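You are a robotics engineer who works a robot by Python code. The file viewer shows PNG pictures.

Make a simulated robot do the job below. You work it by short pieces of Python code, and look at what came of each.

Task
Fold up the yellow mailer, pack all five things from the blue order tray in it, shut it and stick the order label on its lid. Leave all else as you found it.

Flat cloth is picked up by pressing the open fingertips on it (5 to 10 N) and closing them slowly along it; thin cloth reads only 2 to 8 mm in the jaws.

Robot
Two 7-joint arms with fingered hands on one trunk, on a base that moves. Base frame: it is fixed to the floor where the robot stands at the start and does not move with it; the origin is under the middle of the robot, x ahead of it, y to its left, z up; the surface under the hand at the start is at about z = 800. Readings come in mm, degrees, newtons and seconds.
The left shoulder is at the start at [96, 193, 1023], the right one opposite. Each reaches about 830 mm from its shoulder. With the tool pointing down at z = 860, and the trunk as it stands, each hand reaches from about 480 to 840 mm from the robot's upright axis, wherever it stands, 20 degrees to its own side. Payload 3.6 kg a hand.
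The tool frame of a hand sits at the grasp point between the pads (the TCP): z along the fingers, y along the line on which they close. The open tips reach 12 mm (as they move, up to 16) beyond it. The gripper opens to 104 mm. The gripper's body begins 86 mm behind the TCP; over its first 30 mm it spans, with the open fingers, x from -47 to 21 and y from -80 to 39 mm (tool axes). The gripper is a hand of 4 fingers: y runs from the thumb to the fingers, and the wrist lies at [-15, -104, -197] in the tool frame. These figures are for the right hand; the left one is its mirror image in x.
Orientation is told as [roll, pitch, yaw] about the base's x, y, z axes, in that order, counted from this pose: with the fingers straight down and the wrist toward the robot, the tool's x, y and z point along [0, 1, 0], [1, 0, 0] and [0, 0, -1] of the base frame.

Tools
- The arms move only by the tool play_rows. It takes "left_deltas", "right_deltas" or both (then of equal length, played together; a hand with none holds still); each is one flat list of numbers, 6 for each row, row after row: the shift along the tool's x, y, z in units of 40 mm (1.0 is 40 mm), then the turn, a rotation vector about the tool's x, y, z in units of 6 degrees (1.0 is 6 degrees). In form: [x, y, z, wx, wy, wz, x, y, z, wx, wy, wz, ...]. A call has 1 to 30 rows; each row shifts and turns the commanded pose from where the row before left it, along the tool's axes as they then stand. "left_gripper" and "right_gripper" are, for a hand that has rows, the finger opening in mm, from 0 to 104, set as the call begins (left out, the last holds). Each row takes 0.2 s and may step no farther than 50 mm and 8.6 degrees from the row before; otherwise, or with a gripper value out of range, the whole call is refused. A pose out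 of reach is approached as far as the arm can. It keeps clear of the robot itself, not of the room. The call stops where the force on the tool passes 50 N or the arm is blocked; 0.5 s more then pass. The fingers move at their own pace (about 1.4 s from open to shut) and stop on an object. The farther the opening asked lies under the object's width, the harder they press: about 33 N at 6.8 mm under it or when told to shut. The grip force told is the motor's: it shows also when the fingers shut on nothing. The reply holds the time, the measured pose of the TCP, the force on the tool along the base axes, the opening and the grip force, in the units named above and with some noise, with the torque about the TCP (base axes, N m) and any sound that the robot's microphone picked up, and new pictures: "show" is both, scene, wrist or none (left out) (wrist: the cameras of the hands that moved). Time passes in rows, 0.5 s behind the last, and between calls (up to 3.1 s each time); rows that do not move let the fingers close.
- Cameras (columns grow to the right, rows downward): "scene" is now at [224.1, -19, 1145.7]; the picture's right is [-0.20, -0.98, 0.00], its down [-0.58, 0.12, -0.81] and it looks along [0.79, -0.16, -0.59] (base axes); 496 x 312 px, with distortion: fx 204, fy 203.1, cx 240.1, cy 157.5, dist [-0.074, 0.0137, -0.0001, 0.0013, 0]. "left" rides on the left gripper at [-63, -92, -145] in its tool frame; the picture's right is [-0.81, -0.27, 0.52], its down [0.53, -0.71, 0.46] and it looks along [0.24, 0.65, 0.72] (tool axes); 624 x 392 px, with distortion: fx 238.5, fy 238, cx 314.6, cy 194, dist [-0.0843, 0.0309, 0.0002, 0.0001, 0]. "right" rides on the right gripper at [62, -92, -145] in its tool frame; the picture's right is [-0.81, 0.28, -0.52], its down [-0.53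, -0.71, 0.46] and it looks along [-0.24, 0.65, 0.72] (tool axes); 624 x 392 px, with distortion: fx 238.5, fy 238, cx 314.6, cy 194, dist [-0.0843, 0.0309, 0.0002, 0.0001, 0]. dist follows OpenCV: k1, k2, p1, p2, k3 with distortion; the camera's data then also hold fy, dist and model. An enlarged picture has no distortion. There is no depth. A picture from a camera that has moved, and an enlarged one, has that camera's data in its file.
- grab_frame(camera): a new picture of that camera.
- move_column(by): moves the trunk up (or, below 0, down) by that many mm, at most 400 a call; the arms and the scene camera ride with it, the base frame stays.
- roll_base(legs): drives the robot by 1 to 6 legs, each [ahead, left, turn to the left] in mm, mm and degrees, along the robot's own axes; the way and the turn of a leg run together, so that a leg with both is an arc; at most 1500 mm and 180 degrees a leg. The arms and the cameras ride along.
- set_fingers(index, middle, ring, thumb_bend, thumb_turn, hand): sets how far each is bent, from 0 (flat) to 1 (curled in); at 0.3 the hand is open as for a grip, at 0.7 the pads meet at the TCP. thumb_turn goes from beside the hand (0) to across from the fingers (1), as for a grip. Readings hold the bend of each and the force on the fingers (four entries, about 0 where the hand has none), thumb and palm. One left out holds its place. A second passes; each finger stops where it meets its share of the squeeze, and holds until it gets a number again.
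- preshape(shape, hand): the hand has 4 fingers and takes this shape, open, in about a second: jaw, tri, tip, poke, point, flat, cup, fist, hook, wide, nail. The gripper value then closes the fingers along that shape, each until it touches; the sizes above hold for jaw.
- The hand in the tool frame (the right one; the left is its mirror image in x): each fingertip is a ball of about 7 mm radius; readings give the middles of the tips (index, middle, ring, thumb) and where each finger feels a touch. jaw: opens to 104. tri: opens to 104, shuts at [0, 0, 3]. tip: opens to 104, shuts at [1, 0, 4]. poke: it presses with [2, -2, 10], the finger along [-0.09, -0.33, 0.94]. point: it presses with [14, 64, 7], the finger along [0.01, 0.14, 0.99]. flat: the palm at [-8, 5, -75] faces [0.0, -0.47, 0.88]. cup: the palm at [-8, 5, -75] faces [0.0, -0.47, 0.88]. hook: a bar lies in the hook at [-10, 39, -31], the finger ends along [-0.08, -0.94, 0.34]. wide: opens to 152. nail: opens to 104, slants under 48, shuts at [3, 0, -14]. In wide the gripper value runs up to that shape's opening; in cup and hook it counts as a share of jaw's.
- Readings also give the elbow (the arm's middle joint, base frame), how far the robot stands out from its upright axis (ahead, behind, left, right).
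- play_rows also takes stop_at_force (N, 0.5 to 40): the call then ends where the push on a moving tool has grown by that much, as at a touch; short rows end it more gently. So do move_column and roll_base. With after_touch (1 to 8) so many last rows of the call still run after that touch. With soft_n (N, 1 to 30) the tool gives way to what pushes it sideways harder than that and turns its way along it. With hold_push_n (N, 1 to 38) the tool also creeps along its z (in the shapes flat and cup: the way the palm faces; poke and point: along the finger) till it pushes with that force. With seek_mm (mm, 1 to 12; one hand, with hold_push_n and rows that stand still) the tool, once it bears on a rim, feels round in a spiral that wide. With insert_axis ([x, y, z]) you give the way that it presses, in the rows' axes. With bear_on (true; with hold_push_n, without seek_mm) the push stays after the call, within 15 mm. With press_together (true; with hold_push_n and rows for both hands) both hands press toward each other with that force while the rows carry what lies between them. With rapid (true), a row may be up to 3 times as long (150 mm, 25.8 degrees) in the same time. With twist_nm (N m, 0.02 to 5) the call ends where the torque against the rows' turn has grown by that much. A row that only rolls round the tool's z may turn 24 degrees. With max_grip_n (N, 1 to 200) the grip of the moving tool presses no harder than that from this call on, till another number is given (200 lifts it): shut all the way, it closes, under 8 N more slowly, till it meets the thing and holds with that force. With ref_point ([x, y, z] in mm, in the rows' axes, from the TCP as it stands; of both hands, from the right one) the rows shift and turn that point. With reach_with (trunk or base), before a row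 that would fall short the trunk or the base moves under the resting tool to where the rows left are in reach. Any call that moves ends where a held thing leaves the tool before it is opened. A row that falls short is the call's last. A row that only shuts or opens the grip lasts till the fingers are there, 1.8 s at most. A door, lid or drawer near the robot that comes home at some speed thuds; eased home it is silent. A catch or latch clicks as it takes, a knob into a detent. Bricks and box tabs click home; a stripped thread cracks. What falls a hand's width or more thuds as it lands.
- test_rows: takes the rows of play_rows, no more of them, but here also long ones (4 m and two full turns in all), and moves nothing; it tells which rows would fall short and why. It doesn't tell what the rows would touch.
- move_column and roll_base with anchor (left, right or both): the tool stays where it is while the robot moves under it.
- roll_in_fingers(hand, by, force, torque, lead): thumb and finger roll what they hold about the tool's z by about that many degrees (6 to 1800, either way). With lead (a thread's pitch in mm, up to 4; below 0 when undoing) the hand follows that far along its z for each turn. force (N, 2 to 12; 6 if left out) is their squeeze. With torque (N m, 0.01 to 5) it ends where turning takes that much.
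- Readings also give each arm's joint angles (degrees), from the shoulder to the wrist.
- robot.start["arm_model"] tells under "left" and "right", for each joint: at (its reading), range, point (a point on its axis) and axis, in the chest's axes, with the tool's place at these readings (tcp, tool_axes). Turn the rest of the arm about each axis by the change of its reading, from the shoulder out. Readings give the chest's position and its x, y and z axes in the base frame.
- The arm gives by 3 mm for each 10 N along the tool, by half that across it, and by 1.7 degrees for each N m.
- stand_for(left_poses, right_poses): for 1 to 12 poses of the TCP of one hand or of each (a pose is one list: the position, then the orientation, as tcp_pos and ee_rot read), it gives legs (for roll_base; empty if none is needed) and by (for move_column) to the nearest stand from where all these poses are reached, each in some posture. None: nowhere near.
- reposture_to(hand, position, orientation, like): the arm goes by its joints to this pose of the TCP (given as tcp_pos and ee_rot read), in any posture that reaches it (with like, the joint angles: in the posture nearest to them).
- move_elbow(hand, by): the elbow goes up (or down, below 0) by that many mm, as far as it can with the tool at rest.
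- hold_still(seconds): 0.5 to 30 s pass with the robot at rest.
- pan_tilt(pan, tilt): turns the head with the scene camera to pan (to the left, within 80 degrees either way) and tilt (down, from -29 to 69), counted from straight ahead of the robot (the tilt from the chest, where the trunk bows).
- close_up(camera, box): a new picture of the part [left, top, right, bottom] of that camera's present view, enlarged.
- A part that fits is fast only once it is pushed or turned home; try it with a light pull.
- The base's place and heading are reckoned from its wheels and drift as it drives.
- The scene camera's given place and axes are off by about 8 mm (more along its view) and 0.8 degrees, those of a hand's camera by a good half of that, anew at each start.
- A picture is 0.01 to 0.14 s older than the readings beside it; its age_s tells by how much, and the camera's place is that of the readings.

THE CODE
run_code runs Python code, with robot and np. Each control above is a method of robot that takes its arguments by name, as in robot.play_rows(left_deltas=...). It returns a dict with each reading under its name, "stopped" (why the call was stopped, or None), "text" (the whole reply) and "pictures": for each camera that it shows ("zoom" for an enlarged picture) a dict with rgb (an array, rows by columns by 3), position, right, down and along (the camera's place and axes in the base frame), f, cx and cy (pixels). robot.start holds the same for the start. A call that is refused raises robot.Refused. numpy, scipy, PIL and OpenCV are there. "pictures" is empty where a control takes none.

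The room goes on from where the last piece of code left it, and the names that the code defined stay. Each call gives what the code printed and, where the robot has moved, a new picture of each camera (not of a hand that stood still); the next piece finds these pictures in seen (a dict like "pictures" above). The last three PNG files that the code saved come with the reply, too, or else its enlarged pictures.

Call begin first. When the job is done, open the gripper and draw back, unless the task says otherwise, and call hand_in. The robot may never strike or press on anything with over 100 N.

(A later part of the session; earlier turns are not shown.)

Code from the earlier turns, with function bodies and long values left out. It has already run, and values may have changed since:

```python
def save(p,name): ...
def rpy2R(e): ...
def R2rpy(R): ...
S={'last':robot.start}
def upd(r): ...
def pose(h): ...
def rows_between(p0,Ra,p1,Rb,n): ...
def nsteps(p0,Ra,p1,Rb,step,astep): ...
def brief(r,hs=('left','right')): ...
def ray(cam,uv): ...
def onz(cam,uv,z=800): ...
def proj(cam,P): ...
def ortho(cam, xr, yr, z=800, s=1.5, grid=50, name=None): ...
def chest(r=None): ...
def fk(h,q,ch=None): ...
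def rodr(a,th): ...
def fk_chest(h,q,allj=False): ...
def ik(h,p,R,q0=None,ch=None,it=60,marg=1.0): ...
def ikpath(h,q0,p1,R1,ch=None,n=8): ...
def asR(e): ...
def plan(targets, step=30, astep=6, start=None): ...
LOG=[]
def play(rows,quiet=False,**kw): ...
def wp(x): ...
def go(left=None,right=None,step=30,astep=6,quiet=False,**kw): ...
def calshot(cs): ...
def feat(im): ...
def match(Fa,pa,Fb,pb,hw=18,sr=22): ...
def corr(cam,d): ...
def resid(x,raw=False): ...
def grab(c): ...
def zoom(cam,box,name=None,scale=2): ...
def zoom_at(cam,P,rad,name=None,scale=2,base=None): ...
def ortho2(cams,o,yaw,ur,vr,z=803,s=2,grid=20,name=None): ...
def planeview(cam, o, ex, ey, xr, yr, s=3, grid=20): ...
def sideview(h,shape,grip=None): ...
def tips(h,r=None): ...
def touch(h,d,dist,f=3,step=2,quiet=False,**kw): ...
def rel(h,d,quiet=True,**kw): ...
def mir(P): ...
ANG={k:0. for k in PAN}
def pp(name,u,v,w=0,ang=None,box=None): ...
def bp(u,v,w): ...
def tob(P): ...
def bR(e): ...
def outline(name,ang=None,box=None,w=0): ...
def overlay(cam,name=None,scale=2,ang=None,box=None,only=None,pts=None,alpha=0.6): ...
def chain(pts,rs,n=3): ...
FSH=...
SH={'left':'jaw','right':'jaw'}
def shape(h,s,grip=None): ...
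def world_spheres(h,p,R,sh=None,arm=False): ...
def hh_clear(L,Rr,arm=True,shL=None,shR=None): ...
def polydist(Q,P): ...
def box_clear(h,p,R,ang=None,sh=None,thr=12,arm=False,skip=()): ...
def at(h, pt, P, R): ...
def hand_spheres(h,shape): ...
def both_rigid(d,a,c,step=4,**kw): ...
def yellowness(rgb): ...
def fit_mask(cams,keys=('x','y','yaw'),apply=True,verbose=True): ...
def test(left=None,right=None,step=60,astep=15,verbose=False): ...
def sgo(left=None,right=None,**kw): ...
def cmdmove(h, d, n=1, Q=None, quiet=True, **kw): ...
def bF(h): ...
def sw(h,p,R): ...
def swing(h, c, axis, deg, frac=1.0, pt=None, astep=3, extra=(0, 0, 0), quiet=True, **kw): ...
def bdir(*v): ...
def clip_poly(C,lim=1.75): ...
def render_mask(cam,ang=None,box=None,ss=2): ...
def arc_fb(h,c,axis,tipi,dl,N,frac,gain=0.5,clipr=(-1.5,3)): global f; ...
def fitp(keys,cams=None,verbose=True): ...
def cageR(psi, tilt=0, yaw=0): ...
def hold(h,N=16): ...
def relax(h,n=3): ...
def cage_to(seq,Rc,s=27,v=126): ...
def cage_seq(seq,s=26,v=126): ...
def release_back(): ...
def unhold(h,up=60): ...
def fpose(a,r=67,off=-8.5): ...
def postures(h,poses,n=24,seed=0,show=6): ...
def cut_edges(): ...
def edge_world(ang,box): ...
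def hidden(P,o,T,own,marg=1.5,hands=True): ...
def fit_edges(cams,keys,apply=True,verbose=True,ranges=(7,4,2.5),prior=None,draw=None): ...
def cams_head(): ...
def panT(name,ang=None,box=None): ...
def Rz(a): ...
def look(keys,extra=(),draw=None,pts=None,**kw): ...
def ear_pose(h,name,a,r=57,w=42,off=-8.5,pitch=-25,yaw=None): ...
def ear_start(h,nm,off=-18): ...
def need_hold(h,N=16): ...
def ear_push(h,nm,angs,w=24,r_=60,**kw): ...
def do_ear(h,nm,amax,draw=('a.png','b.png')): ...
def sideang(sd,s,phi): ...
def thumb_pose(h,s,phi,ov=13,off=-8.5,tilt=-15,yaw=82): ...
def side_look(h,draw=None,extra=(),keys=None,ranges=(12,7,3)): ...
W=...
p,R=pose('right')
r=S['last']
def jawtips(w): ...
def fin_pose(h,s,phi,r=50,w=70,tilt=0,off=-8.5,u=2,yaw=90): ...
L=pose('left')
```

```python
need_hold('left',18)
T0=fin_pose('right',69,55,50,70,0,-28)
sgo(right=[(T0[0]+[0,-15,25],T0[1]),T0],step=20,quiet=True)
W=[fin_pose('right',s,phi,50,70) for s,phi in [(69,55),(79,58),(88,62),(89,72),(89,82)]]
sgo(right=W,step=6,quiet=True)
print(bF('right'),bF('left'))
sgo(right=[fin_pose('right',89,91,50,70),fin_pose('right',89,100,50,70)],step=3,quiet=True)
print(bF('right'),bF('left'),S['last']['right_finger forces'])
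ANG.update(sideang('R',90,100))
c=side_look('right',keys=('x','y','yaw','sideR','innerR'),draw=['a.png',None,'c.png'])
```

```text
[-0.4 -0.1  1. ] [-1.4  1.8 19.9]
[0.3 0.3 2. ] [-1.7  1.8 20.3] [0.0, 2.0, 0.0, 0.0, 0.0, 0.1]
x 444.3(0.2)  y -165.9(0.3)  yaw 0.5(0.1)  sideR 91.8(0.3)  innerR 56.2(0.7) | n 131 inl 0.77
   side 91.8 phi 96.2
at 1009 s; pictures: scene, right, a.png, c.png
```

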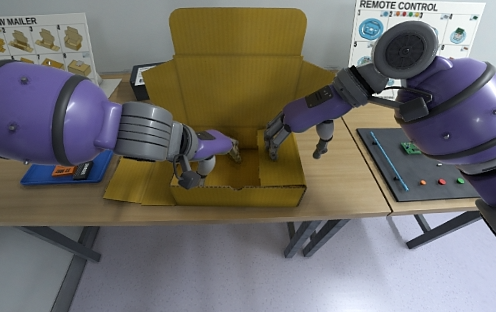

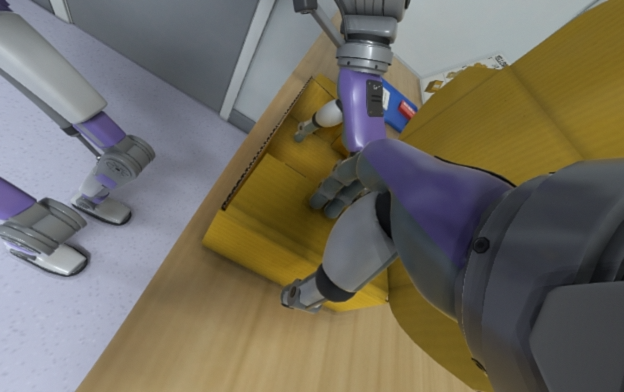

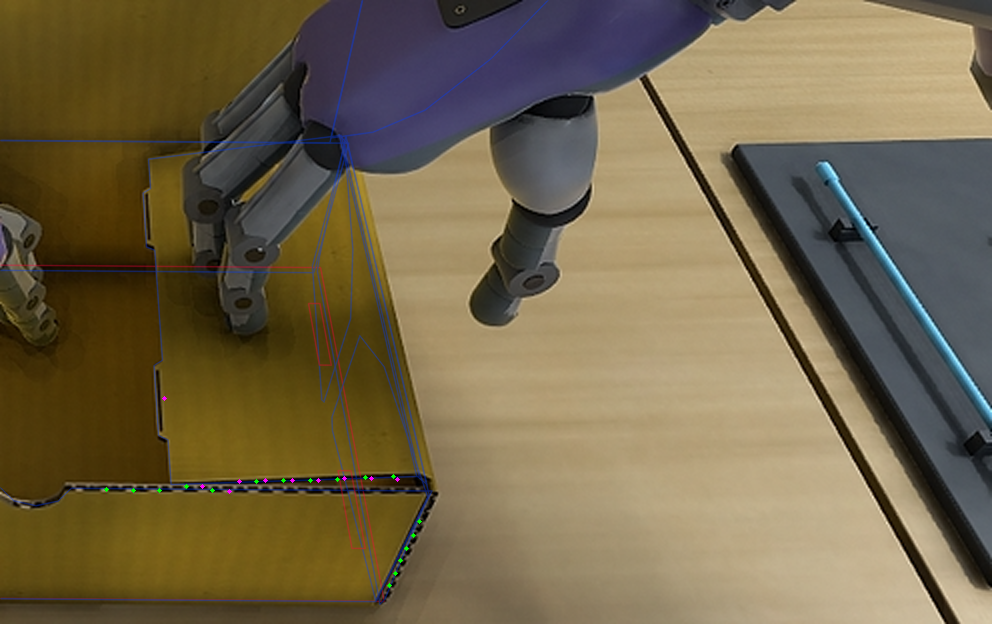

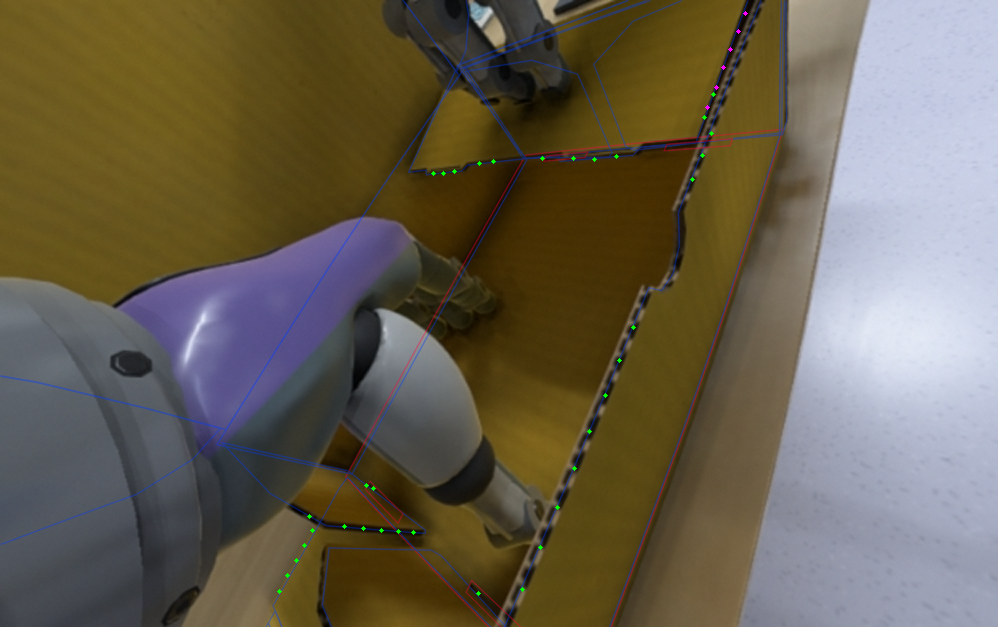

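```python
def fin_step(h,s,phi,w,r=50,step=3,**kw):
    # move with the opening as it is, so that the fingertips end right once the opening is w
    T=fin_pose(h,s,phi,r,w); go(**{h:T},step=step,quiet=True,**kw)
def grip(h,w,n=2,**kw):
    r=upd(robot.play_rows(**{h+'_deltas':[0]*6*n,h+'_gripper':w},**kw))
    if not isinstance(SH[h],str) or SH[h]=='jaw': SH[h]=float(w)
    return r
def rep(h):
    F=bF(h); r=S['last']; print('F',F,'ff',r[h+'_finger forces'],'w',r[h+'_opening'] if h+'_opening' in r else None,'tips',tob(tips(h))[[0,1,3]].ravel(),r.get('sound'),[l for l in r['text'].split('\n') if 'sound' in l or 'hear' in l])
print([k for k in S['last']])
sgo(right=fin_pose('right',89,112,50,70),step=3,quiet=True); rep('right')
for w in (62,54):
    grip('right',w); sgo(right=fin_pose('right',89,112,50,w),step=3,quiet=True)
rep('right')
sgo(right=[fin_pose('right',89,121,50,54),fin_pose('right',89,128,50,54)],step=3,quiet=True); rep('right')
grip('right',48); rep('right')
ANG.update(sideang('R',90,130))
c=side_look('right',keys=('x','y','yaw','sideR','innerR'),draw=['a.png',None,'c.png'])
```

```text
['stopped', 'text', 'clock', 'left_tcp_pos', 'left_ee_rot', 'left_force', 'left_mean force', 'left_still pressing with', 'left_torque', 'left_grip_width', 'left_grasp_force', 'left_shape', 'left_bend', 'left_finger forces', 'left_fingertips', 'left_touch', 'left_joint angles', 'left_elbow', 'right_tcp_pos', 'right_ee_rot', 'right_force', 'right_mean force', 'right_torque', 'right_grip_width', 'right_grasp_force', 'right_shape', 'right_bend', 'right_finger forces', 'right_fingertips', 'right_touch', 'right_joint angles', 'right_elbow', 'trunk travel left (down, up)', 'robot x, y, heading', 'stands out', 'chest position', 'chest axes', 'head pan, tilt', 'pictures']
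F [-0.7 -0.   1.9] ff [0.0, 1.7, 0.0, 0.0, 0.0, 0.1] w None tips [ -15.2  -72.    73.6    1.6  -70.1   73.4   -9.  -156.1   74.2] None []
F [-0.1  0.7  1. ] ff [0.1, 1.4, 0.0, 0.1, 0.0, 0.0] w None tips [ -15.6  -72.5   75.5    2.2  -73.6   74.   -10.3 -142.2   75.9] None []
F [0.1 0.8 2.6] ff [0.1, 1.8, 0.0, 0.0, 0.1, 0.0] w None tips [ -16.   -77.3   60.7    1.3  -77.    59.7  -10.  -147.    60.7] None []
F [0.4 1.1 1.3] ff [0.2, 1.2, 0.1, 0.1, 0.0, 0.0] w None tips [ -15.3  -80.5   60.4    0.9  -79.9   59.    -9.8 -142.6   60.5] None []
x 444.1(0.2)  y -165.9(0.4)  yaw 0.1(0.1)  sideR 90.6(0.6)  innerR 76.7(0.4) | n 108 inl 0.81
   side 90.6 phi 133.6
at 1025 s; pictures: scene, right, a.png, c.png
```

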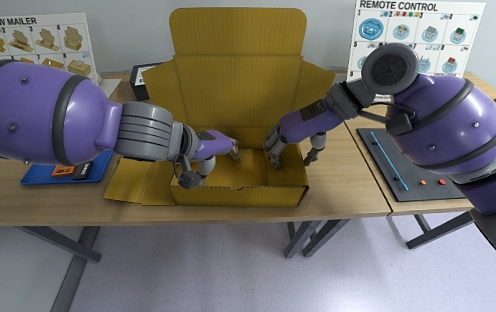

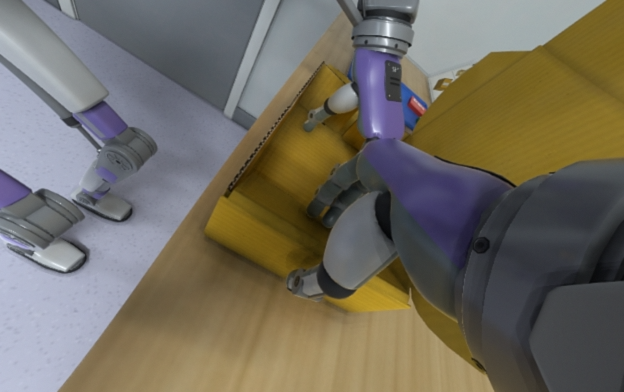

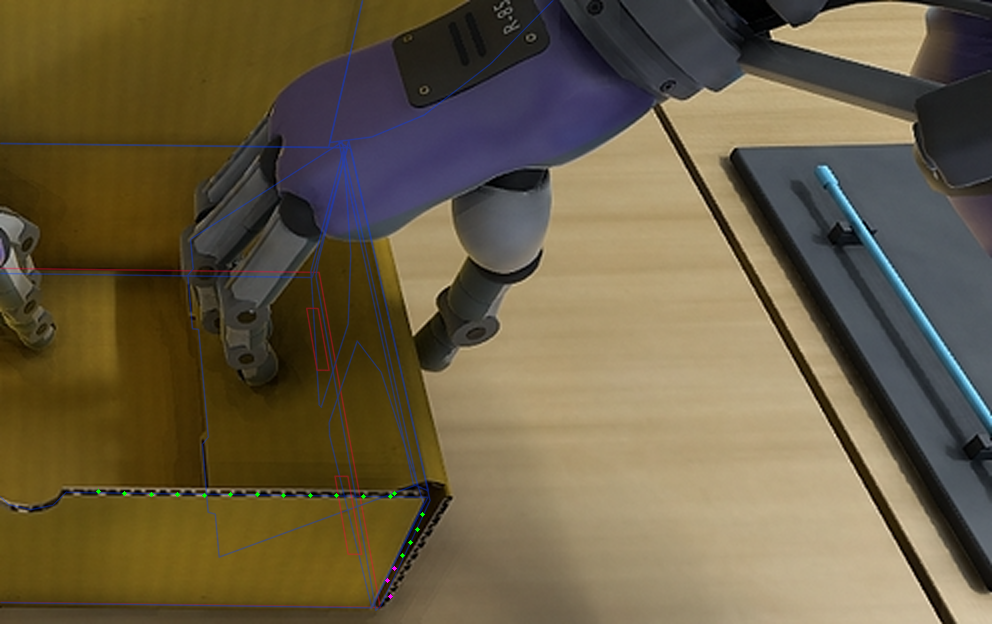

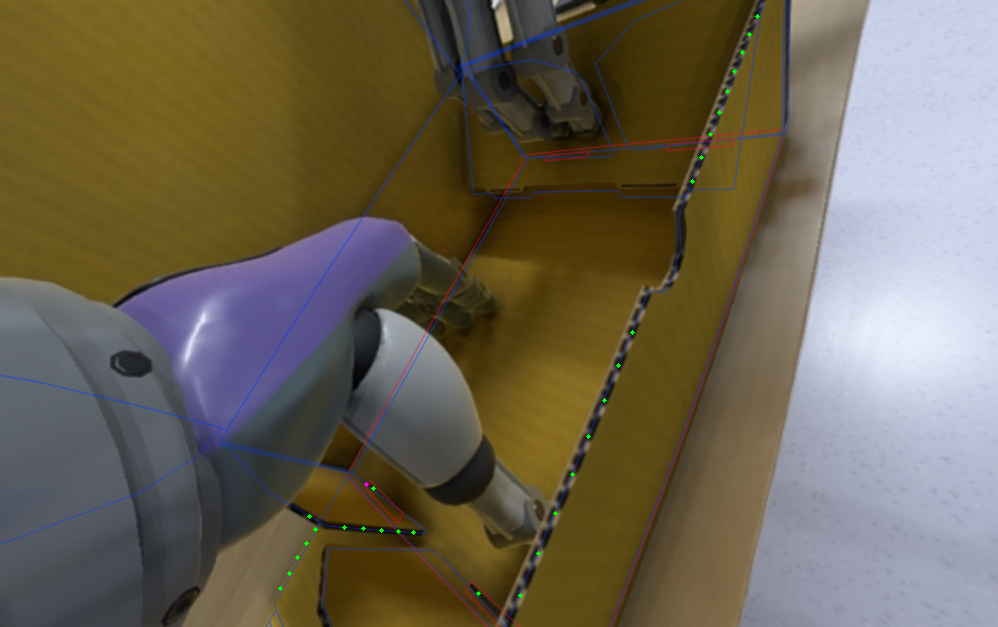

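```python
def pinch_pose(h,w,z,tv=134.3,u=2):
    sg=-1 if h=='right' else 1
    return at(h,[-0.4,-w/2-7.3,2.8],bp(u-11,sg*tv,z),bR([0,0,-sg*90]))
def rep(h):
    F=bF(h); r=S['last']; print('F',F,'ff',r[h+'_finger forces'][:5],'w',r[h+'_grip_width'],'g',r[h+'_grasp_force'],'tips',tob(tips(h))[[0,1,3]].ravel())
def snd(r):
    s=[l for l in r['text'].split('\n') if any(k in l.lower() for k in ('sound','click','thud','heard','micro'))]
    if s: print('SOUND',s)
_upd0=upd
def upd(r):
    snd(r); return _upd0(r)
sgo(right=pinch_pose('right',48,56,138),step=3,quiet=True); rep('right')
for w,z in [(41,50),(34,43),(27,37),(21,32)]:
    grip('right',w); sgo(right=pinch_pose('right',w,z,134.8),step=2.5,quiet=True); rep('right')
ANG.update(sideang('R',90,163))
c=side_look('right',keys=('x','y','yaw','sideR','innerR'),draw=['a.png',None,'c.png'])
```

```text
F [-0.   0.2  1.1] ff [0.1, 1.0, 0.0, 0.0, 0.0] w 48.1 g 0.1 tips [ -14.3  -75.3   55.     1.5  -73.3   54.3   -9.4 -137.4   54.9]
F [-0.4 -1.6  2.8] ff [0.1, 0.1, 1.1, 0.0, 2.3] w 36.5 g 0.6 tips [ -14.2  -79.    51.3    2.   -79.3   52.    -8.4 -132.1   51.8]
F [0.4 0.  2.4] ff [0.7, 0.4, 0.9, 0.0, 1.5] w 31.3 g 0.8 tips [ -15.7  -85.    43.4    1.9  -84.5   43.4   -9.6 -132.5   43.9]
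F [-0.8 -3.   3.1] ff [1.1, 0.0, 0.7, 0.0, 5.7] w 25.8 g 4.2 tips [ -14.8  -92.6   36.2    2.4  -92.9   38.5   -9.  -130.9   37.4]
F [-0.1 -0.2  0.2] ff [0.1, 0.1, 0.0, 0.0, 0.0] w 19.5 g 0.0 tips [ -15.2  -91.4   36.8    1.4  -91.6   37.5   -9.8 -127.5   37.4]
x 445.7(0.2)  y -159.6(0.4)  yaw -0.2(0.1)  sideR 91.3(0.5)  innerR 97.8(0.5) | n 104 inl 0.85
   side 91.3 phi 175.8
at 1043 s; pictures: scene, right, a.png, c.png
```

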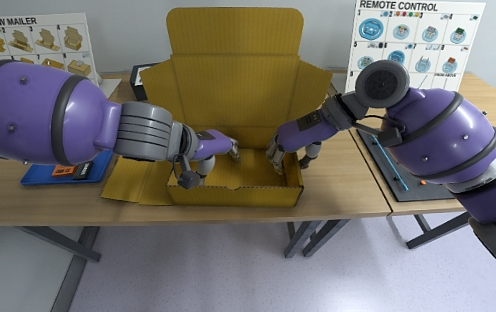

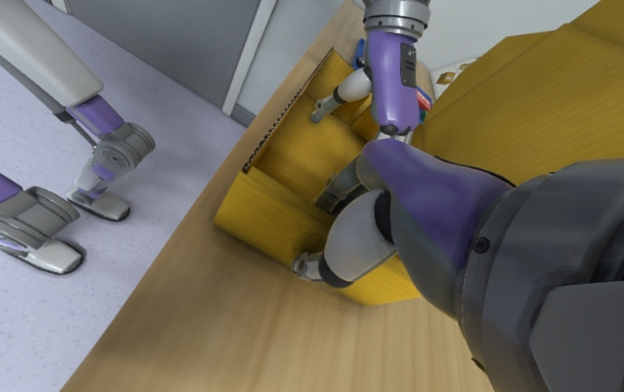

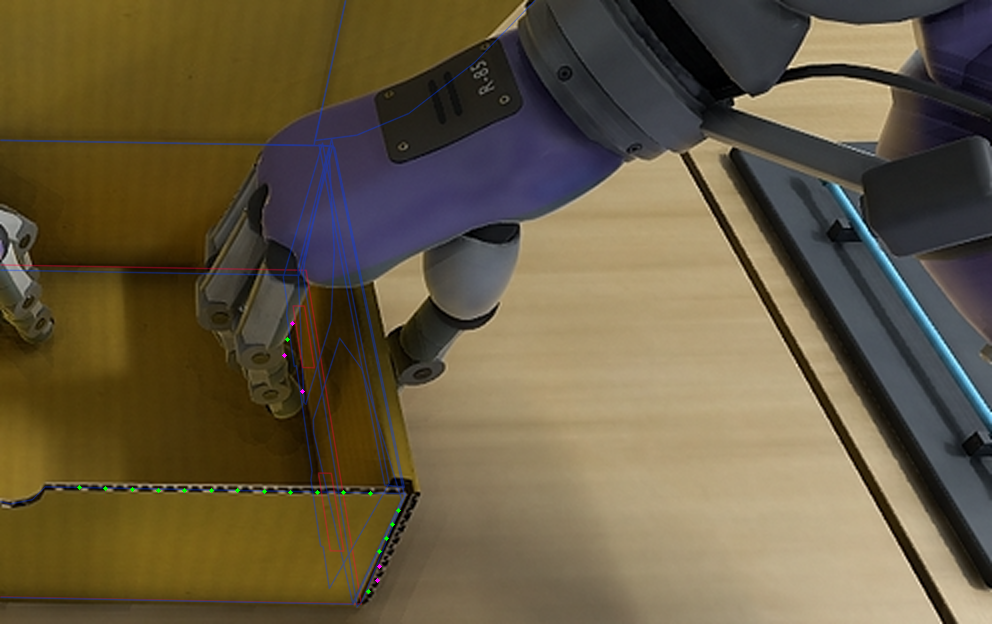

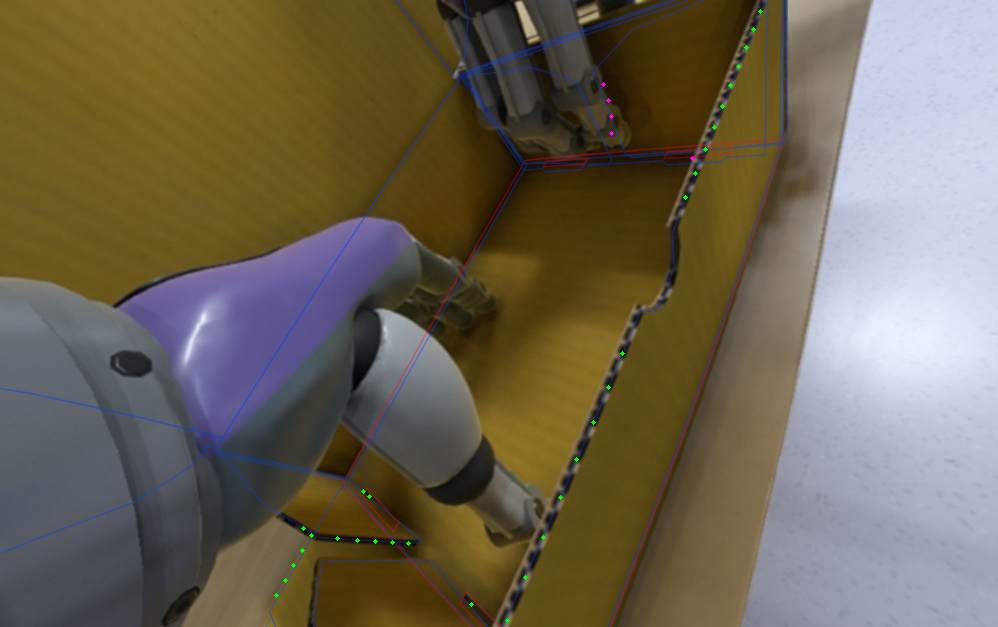

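```python
r=upd(robot.hold_still(seconds=0.5)); print(r['text'])
zoom_at('left',bp(0,-112,10),90,'a.png'); zoom_at('scene',bp(0,-112,20),110,'b.png')
```

```text
clock: 1045.2
left_tcp_pos: [441.4, -122.4, 813.2]
left_ee_rot: [0.4, -1.8, -40.0]
left_force: [-0.7, 4.4, 21.1]
left_mean force: [-0.78, 3.96, 20.65]
left_still pressing with: 20
left_torque: [0.16, 0.04, -0.02]
left_grip_width: 93.8
left_grasp_force: 0.0
left_shape: jaw
left_bend: [0.3, 0.3, 0.3, 0.38, 0.97]
left_finger forces: [0.0, 9.4, 0.0, 0.0, 11.2, 0.0]
left_fingertips: [[-5.5, 57.8, 3.1], [10.9, 58.6, 4.0], [26.7, 59.2, -0.4], [-0.7, -57.8, 0.8]]
left_touch: [-, [8.5, 61.8, 11.5], -, [-3.3, -65.3, 8.6]]
left_joint angles: [-46.7, 136.7, 60.5, 125.9, 45.0, -43.2, 63.7]
left_elbow: [294.2, 215.6, 1120.8]
right_tcp_pos: [434.7, -274.8, 840.6]
right_ee_rot: [-0.1, -0.2, 90.1]
right_force: [0.3, -0.1, 0.3]
right_mean force: [0.05, 0.09, 0.24]
right_torque: [0.0, 0.01, 0.0]
right_grip_width: 19.5
right_grasp_force: 0.0
right_shape: jaw
right_bend: [0.62, 0.62, 0.62, 0.62, 1.0]
right_finger forces: [0.0, 0.0, 0.0, 0.0, 0.0, 0.1]
right_fingertips: [[5.6, 17.5, 4.4], [-11.0, 17.3, 3.7], [-28.0, 17.8, 0.4], [0.2, -18.6, 3.6]]
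right_joint angles: [78.0, 43.0, -40.0, 110.2, 87.5, -84.3, -38.1]
right_elbow: [250.1, -564.3, 937.3]
trunk travel left (down, up): [-322.0, 214.0]
robot x, y, heading: [-23.5, -177.9, 0.9]
stands out: [541.0, 281.0, 461.0, 470.0]
chest position: [42.2, -175.3, 1103.3]
chest axes: [[0.8378, 0.0126, -0.5459], [-0.0152, 0.9999, -0.0002], [0.5458, 0.0085, 0.8379]]
head pan, tilt: [0.1, 50.0]
at 1047 s; pictures: scene, a.png, b.png
```

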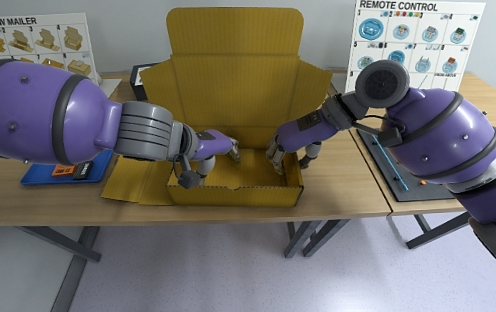

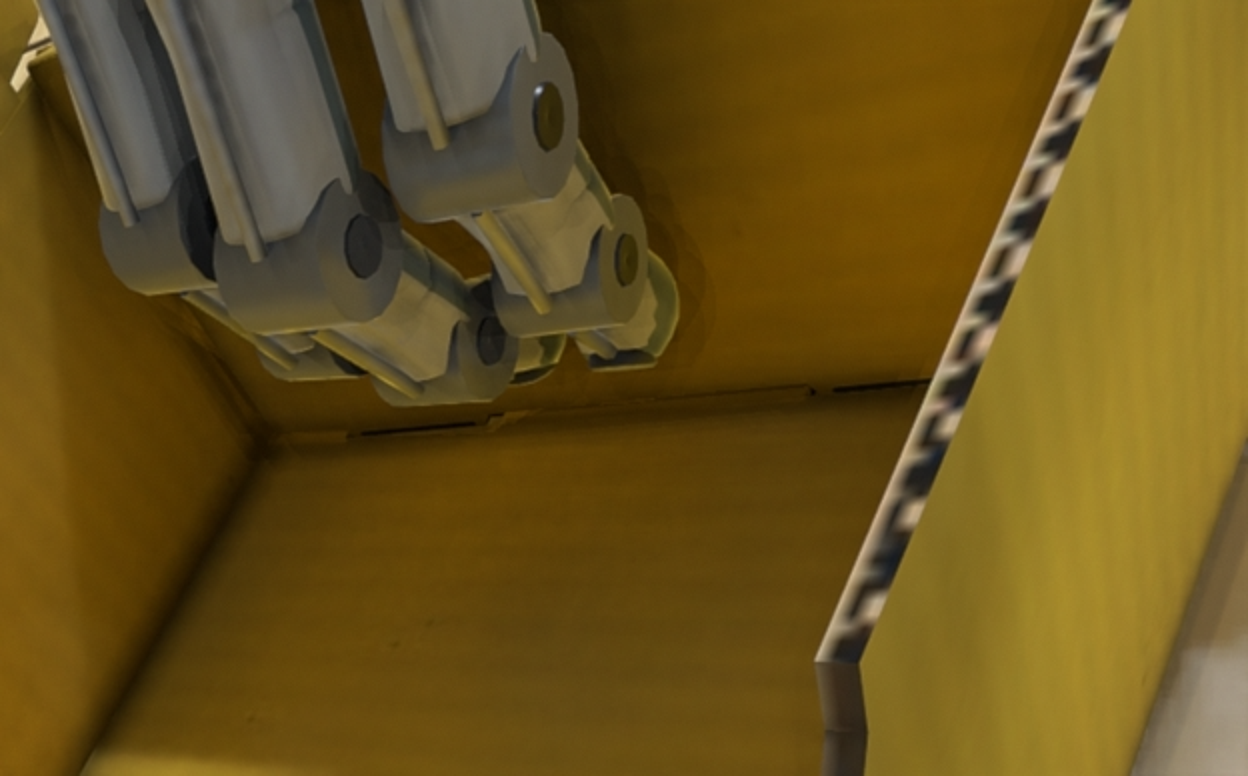

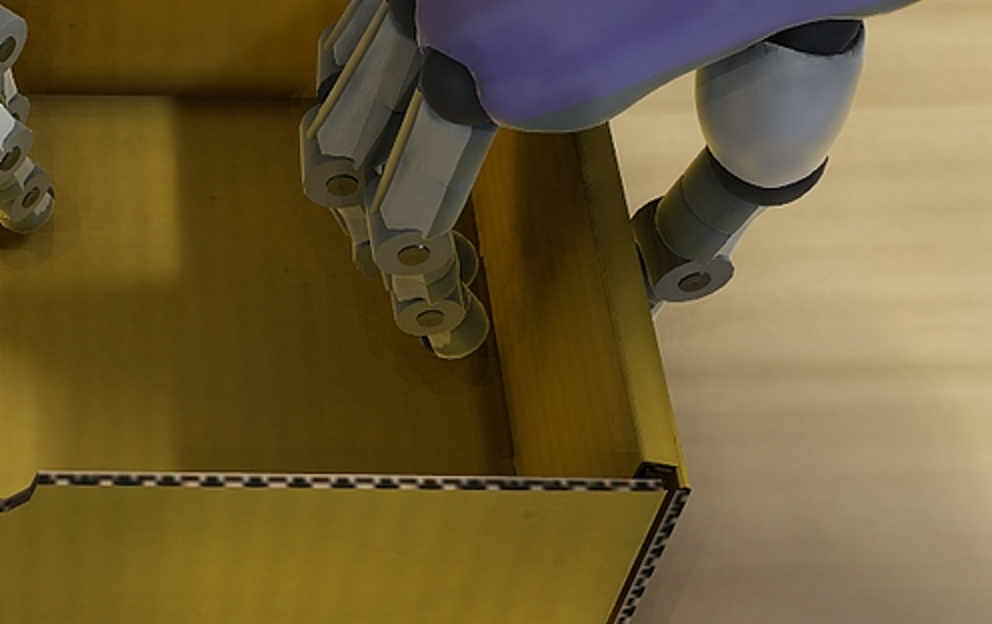

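```python
for t in LOG[-3:]:
    print('\n'.join(l for l in t.split('\n') if not l.startswith(('left_','chest','head','stands','trunk','robot'))))
    print('---')
```

```text
clock: 1034.7
right_tcp_pos: [434.7, -274.0, 847.0]
right_ee_rot: [-0.2, -0.1, 90.1]
right_force: [0.1, -0.6, 1.9]
right_torque: [0.02, 0.02, 0.0]
right_grip_width: 34.2
right_grasp_force: 1.4
right_shape: jaw
right_bend: [0.57, 0.56, 0.6, 0.57, 1.0]
right_finger forces: [0.5, 0.1, 1.2, 0.1, 1.0, 0.0]
right_fingertips: [[6.3, 24.8, 4.1], [-10.6, 24.1, 4.5], [-27.6, 20.9, -0.3], [0.0, -24.0, 3.1]]
right_touch: [[6.1, 18.3, 6.9], -, [-28.0, 16.1, 3.0], [-0.5, -17.4, 3.2]]
right_joint angles: [78.6, 43.0, -39.8, 110.5, 87.8, -84.7, -37.5]
right_elbow: [254.2, -563.1, 940.2]
right joints allow a turn about the tool's z of: [100.0, -160.0]
---
clock: 1038.0
right_tcp_pos: [435.0, -277.6, 841.4]
right_ee_rot: [-0.4, -0.1, 90.1]
right_force: [-0.6, -4.2, 5.0]
right_torque: [-0.05, -0.04, -0.02]
right_grip_width: 27.4
right_grasp_force: 3.1
right_shape: jaw
right_bend: [0.62, 0.6, 0.63, 0.6, 1.0]
right_finger forces: [0.7, 0.1, 0.6, 0.1, 4.3, 0.0]
right_fingertips: [[5.8, 18.0, 2.6], [-11.3, 19.5, 2.8], [-27.5, 16.8, -0.4], [0.3, -19.8, 3.6]]
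right_touch: [[6.3, 12.7, 5.9], -, [-28.1, 10.9, 1.4], [0.0, -15.4, 3.5]]
right_joint angles: [78.1, 43.2, -39.9, 110.3, 87.6, -84.4, -38.1]
right_elbow: [249.2, -565.8, 939.1]
right joints allow a turn about the tool's z of: [100.0, -160.0]
---
clock: 1040.9
right_tcp_pos: [434.7, -274.8, 840.5]
right_ee_rot: [-0.1, -0.2, 90.1]
right_force: [0.2, -0.4, 0.5]
right_torque: [-0.01, -0.02, -0.05]
right_grip_width: 19.5
right_grasp_force: 0.1
right_shape: jaw
right_bend: [0.62, 0.62, 0.62, 0.62, 1.0]
right_finger forces: [0.0, 0.0, 0.0, 0.1, 0.1, 0.0]
right_fingertips: [[5.6, 17.5, 4.4], [-11.0, 17.3, 3.7], [-28.0, 17.8, 0.4], [0.2, -18.6, 3.6]]
right_joint angles: [78.0, 43.0, -40.0, 110.1, 87.5, -84.3, -38.1]
right_elbow: [250.1, -564.3, 937.3]
right joints allow a turn about the tool's z of: [100.0, -160.0]
stopped in row 1 (right hand): the held thing left the tool; the commanded pose is now the measured one
---
at 1047 s; pictures: none, as the robot has not moved
```

```python
ANG.update(sideang('R',90,178))
c=side_look('right',keys=('x','y','yaw','front'))
T=pinch_pose('right',19.5,24,138.5)
sgo(right=T,step=3,quiet=True); rep('right')
for w in (14,10,6):
    r=grip('right',w,max_grip_n=14); LOG.append(r['text']); rep('right'); print(r['stopped'],[k for k in r if not k.startswith(('left','right'))])
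zoom_at('left',bp(0,-112,10),90,'a.png');
```

```text
x 445.0(0.3)  y -158.4(0.2)  yaw -0.0(0.1)  front 88.7(0.2) | n 100 inl 0.87
   side 90.0 phi 178.0
F [-0.2  0.4  0. ] ff [0.1, 0.0, 0.1, 0.1, 0.0] w 19.5 g 0.0 tips [ -15.5 -104.5   21.1    1.1 -104.7   21.8  -10.1 -140.6   21.7]
F [-0.   0.2 -0.2] ff [0.1, 0.1, 0.0, 0.1, 0.0] w 14.9 g 0.0 tips [ -15.8 -107.9   21.5    1.2 -108.    20.5   -9.7 -136.4   22.4]
stopped in row 2 (right hand): the held thing left the tool; the commanded pose is now the measured one ['stopped', 'text', 'clock', 'trunk travel left (down, up)', 'robot x, y, heading', 'stands out', 'chest position', 'chest axes', 'head pan, tilt', 'stopped in row 2 (right hand)', 'pictures']
F [-0.6  0.   0.2] ff [0.0, 0.1, 0.0, 0.0, 0.1] w 8.8 g 0.1 tips [ -15.5 -109.5   22.     0.3 -109.4   21.    -9.7 -134.9   23. ]
None ['stopped', 'text', 'clock', 'trunk travel left (down, up)', 'robot x, y, heading', 'stands out', 'chest position', 'chest axes', 'head pan, tilt', 'pictures']
F [ 1.1 -0.   0.1] ff [2.1, 0.9, 0.9, 0.0, 4.7] w 8.2 g 6.8 tips [ -16.  -113.    22.     1.4 -112.7   22.   -10.4 -133.1   22.6]
None ['stopped', 'text', 'clock', 'trunk travel left (down, up)', 'robot x, y, heading', 'stands out', 'chest position', 'chest axes', 'head pan, tilt', 'pictures']
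at 1061 s; pictures: scene, right, a.png
```

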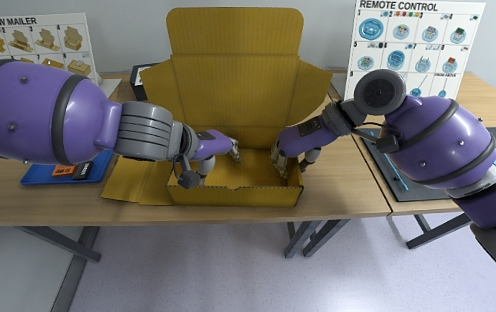

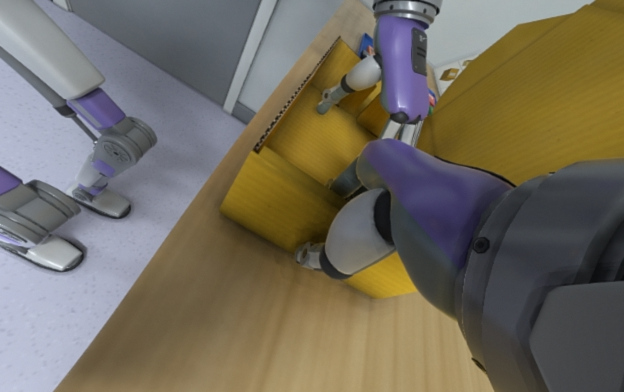

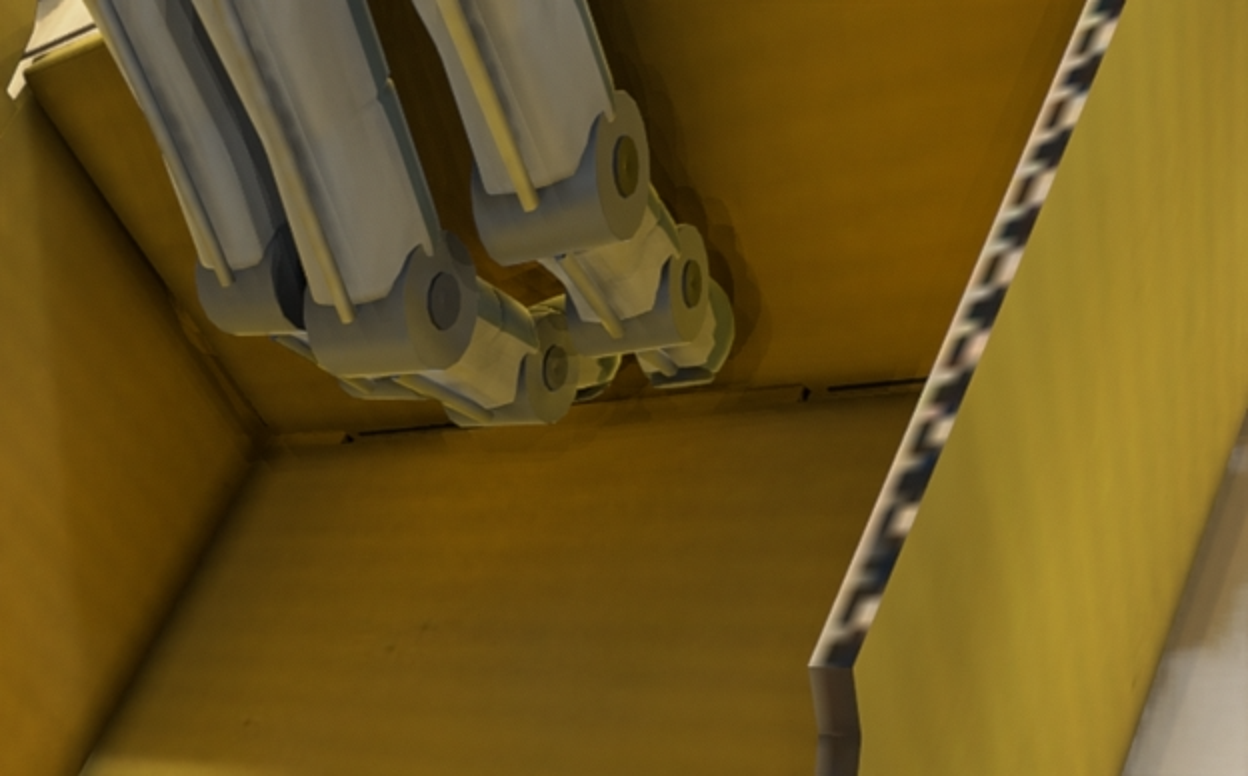

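```python
STD=('stopped','text','clock','trunk travel left (down, up)','robot x, y, heading','stands out','chest position','chest axes','head pan, tilt','pictures')
def snd(r):
    s=[l for l in r['text'].split('\n') if l.strip() and not l.startswith(('left_','right_','left joints','right joints')+STD[1:])]
    if s: print('NOTE',s)
odd=set()
for t in LOG:
    for l in t.split('\n'):
        if l.strip() and not l.startswith(('left_','right_','left joints','right joints')+STD[1:]): odd.add(l[:90])
print(list(odd)[:20])
grip('right',44,n=4,max_grip_n=200); rep('right')
p,R=pose('right')
sgo(right=[(p+[0,0,90],R),(bp(-10,-200,170),R)],step=15,quiet=True)
c=side_look('right',keys=('x','y','yaw','front','sideR','innerR'),draw=['a.png','b.png',None])
zoom_at('left',bp(0,-112,10),90,'c.png');
```

```text
['stopped in row 18 (right hand): the force on the tool changed by as much as was asked; the', 'left hand out of reach, approached as far as the arm can: row 3 (row 3: the arm is stretch', 'stopped in row 16 (left hand): the force on the tool changed by as much as was asked; the ', 'stopped in row 14 (right hand): the force on the tool changed by as much as was asked; the', 'left hand out of reach, approached as far as the arm can: row 12 (row 12: the arm is stret', 'stopped in row 18 (left hand): the force on the tool changed by as much as was asked; the ', 'stopped in row 15 (right hand): the force on the tool changed by as much as was asked; the', 'stopped in row 11 (left hand): the force on the tool changed by as much as was asked; the ', 'stopped in row 13 (right hand): the force on the tool changed by as much as was asked; the', 'right hand out of reach, approached as far as the arm can: row 9 (row 9: the arm is stretc', 'stopped in row 1 (right hand): the held thing left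 the tool; the commanded pose is now the', 'right hand out of reach, approached as far as the arm can: row 1 (row 1: the arm is stretc', 'stopped in row 13 (left hand): the force on the tool changed by as much as was asked; the ', 'stopped in row 17 (right hand): the force on the tool changed by as much as was asked; the', 'stopped in row 12 (right hand): the force on the tool changed by as much as was asked; the', 'stopped in row 8 (right hand): the force on the tool changed by as much as was asked; the ', 'stopped in row 8 (left hand): the force on the tool changed by as much as was asked; the c', 'stopped in row 2 (right hand): the held thing left the tool; the commanded pose is now the', 'stopped in row 14 (left hand): the force on the tool changed by as much as was asked; the ']
F [ 0.1 -0.2  0.3] ff [0.0, 0.0, 0.0, 0.0, 0.0] w 40.6 g 0.0 tips [ -15.9  -93.3   22.8    2.2  -94.    23.3   -9.7 -152.3   24. ]
x 443.8(0.4)  y -160.2(0.4)  yaw -0.1(0.1)  front 89.2(0.3)  sideR 92.6(0.6)  innerR 89.4(8.0) | n 115 inl 0.86
   side 92.6 phi 178.0
at 1073 s; pictures: scene, right, a.png, b.png, c.png
```

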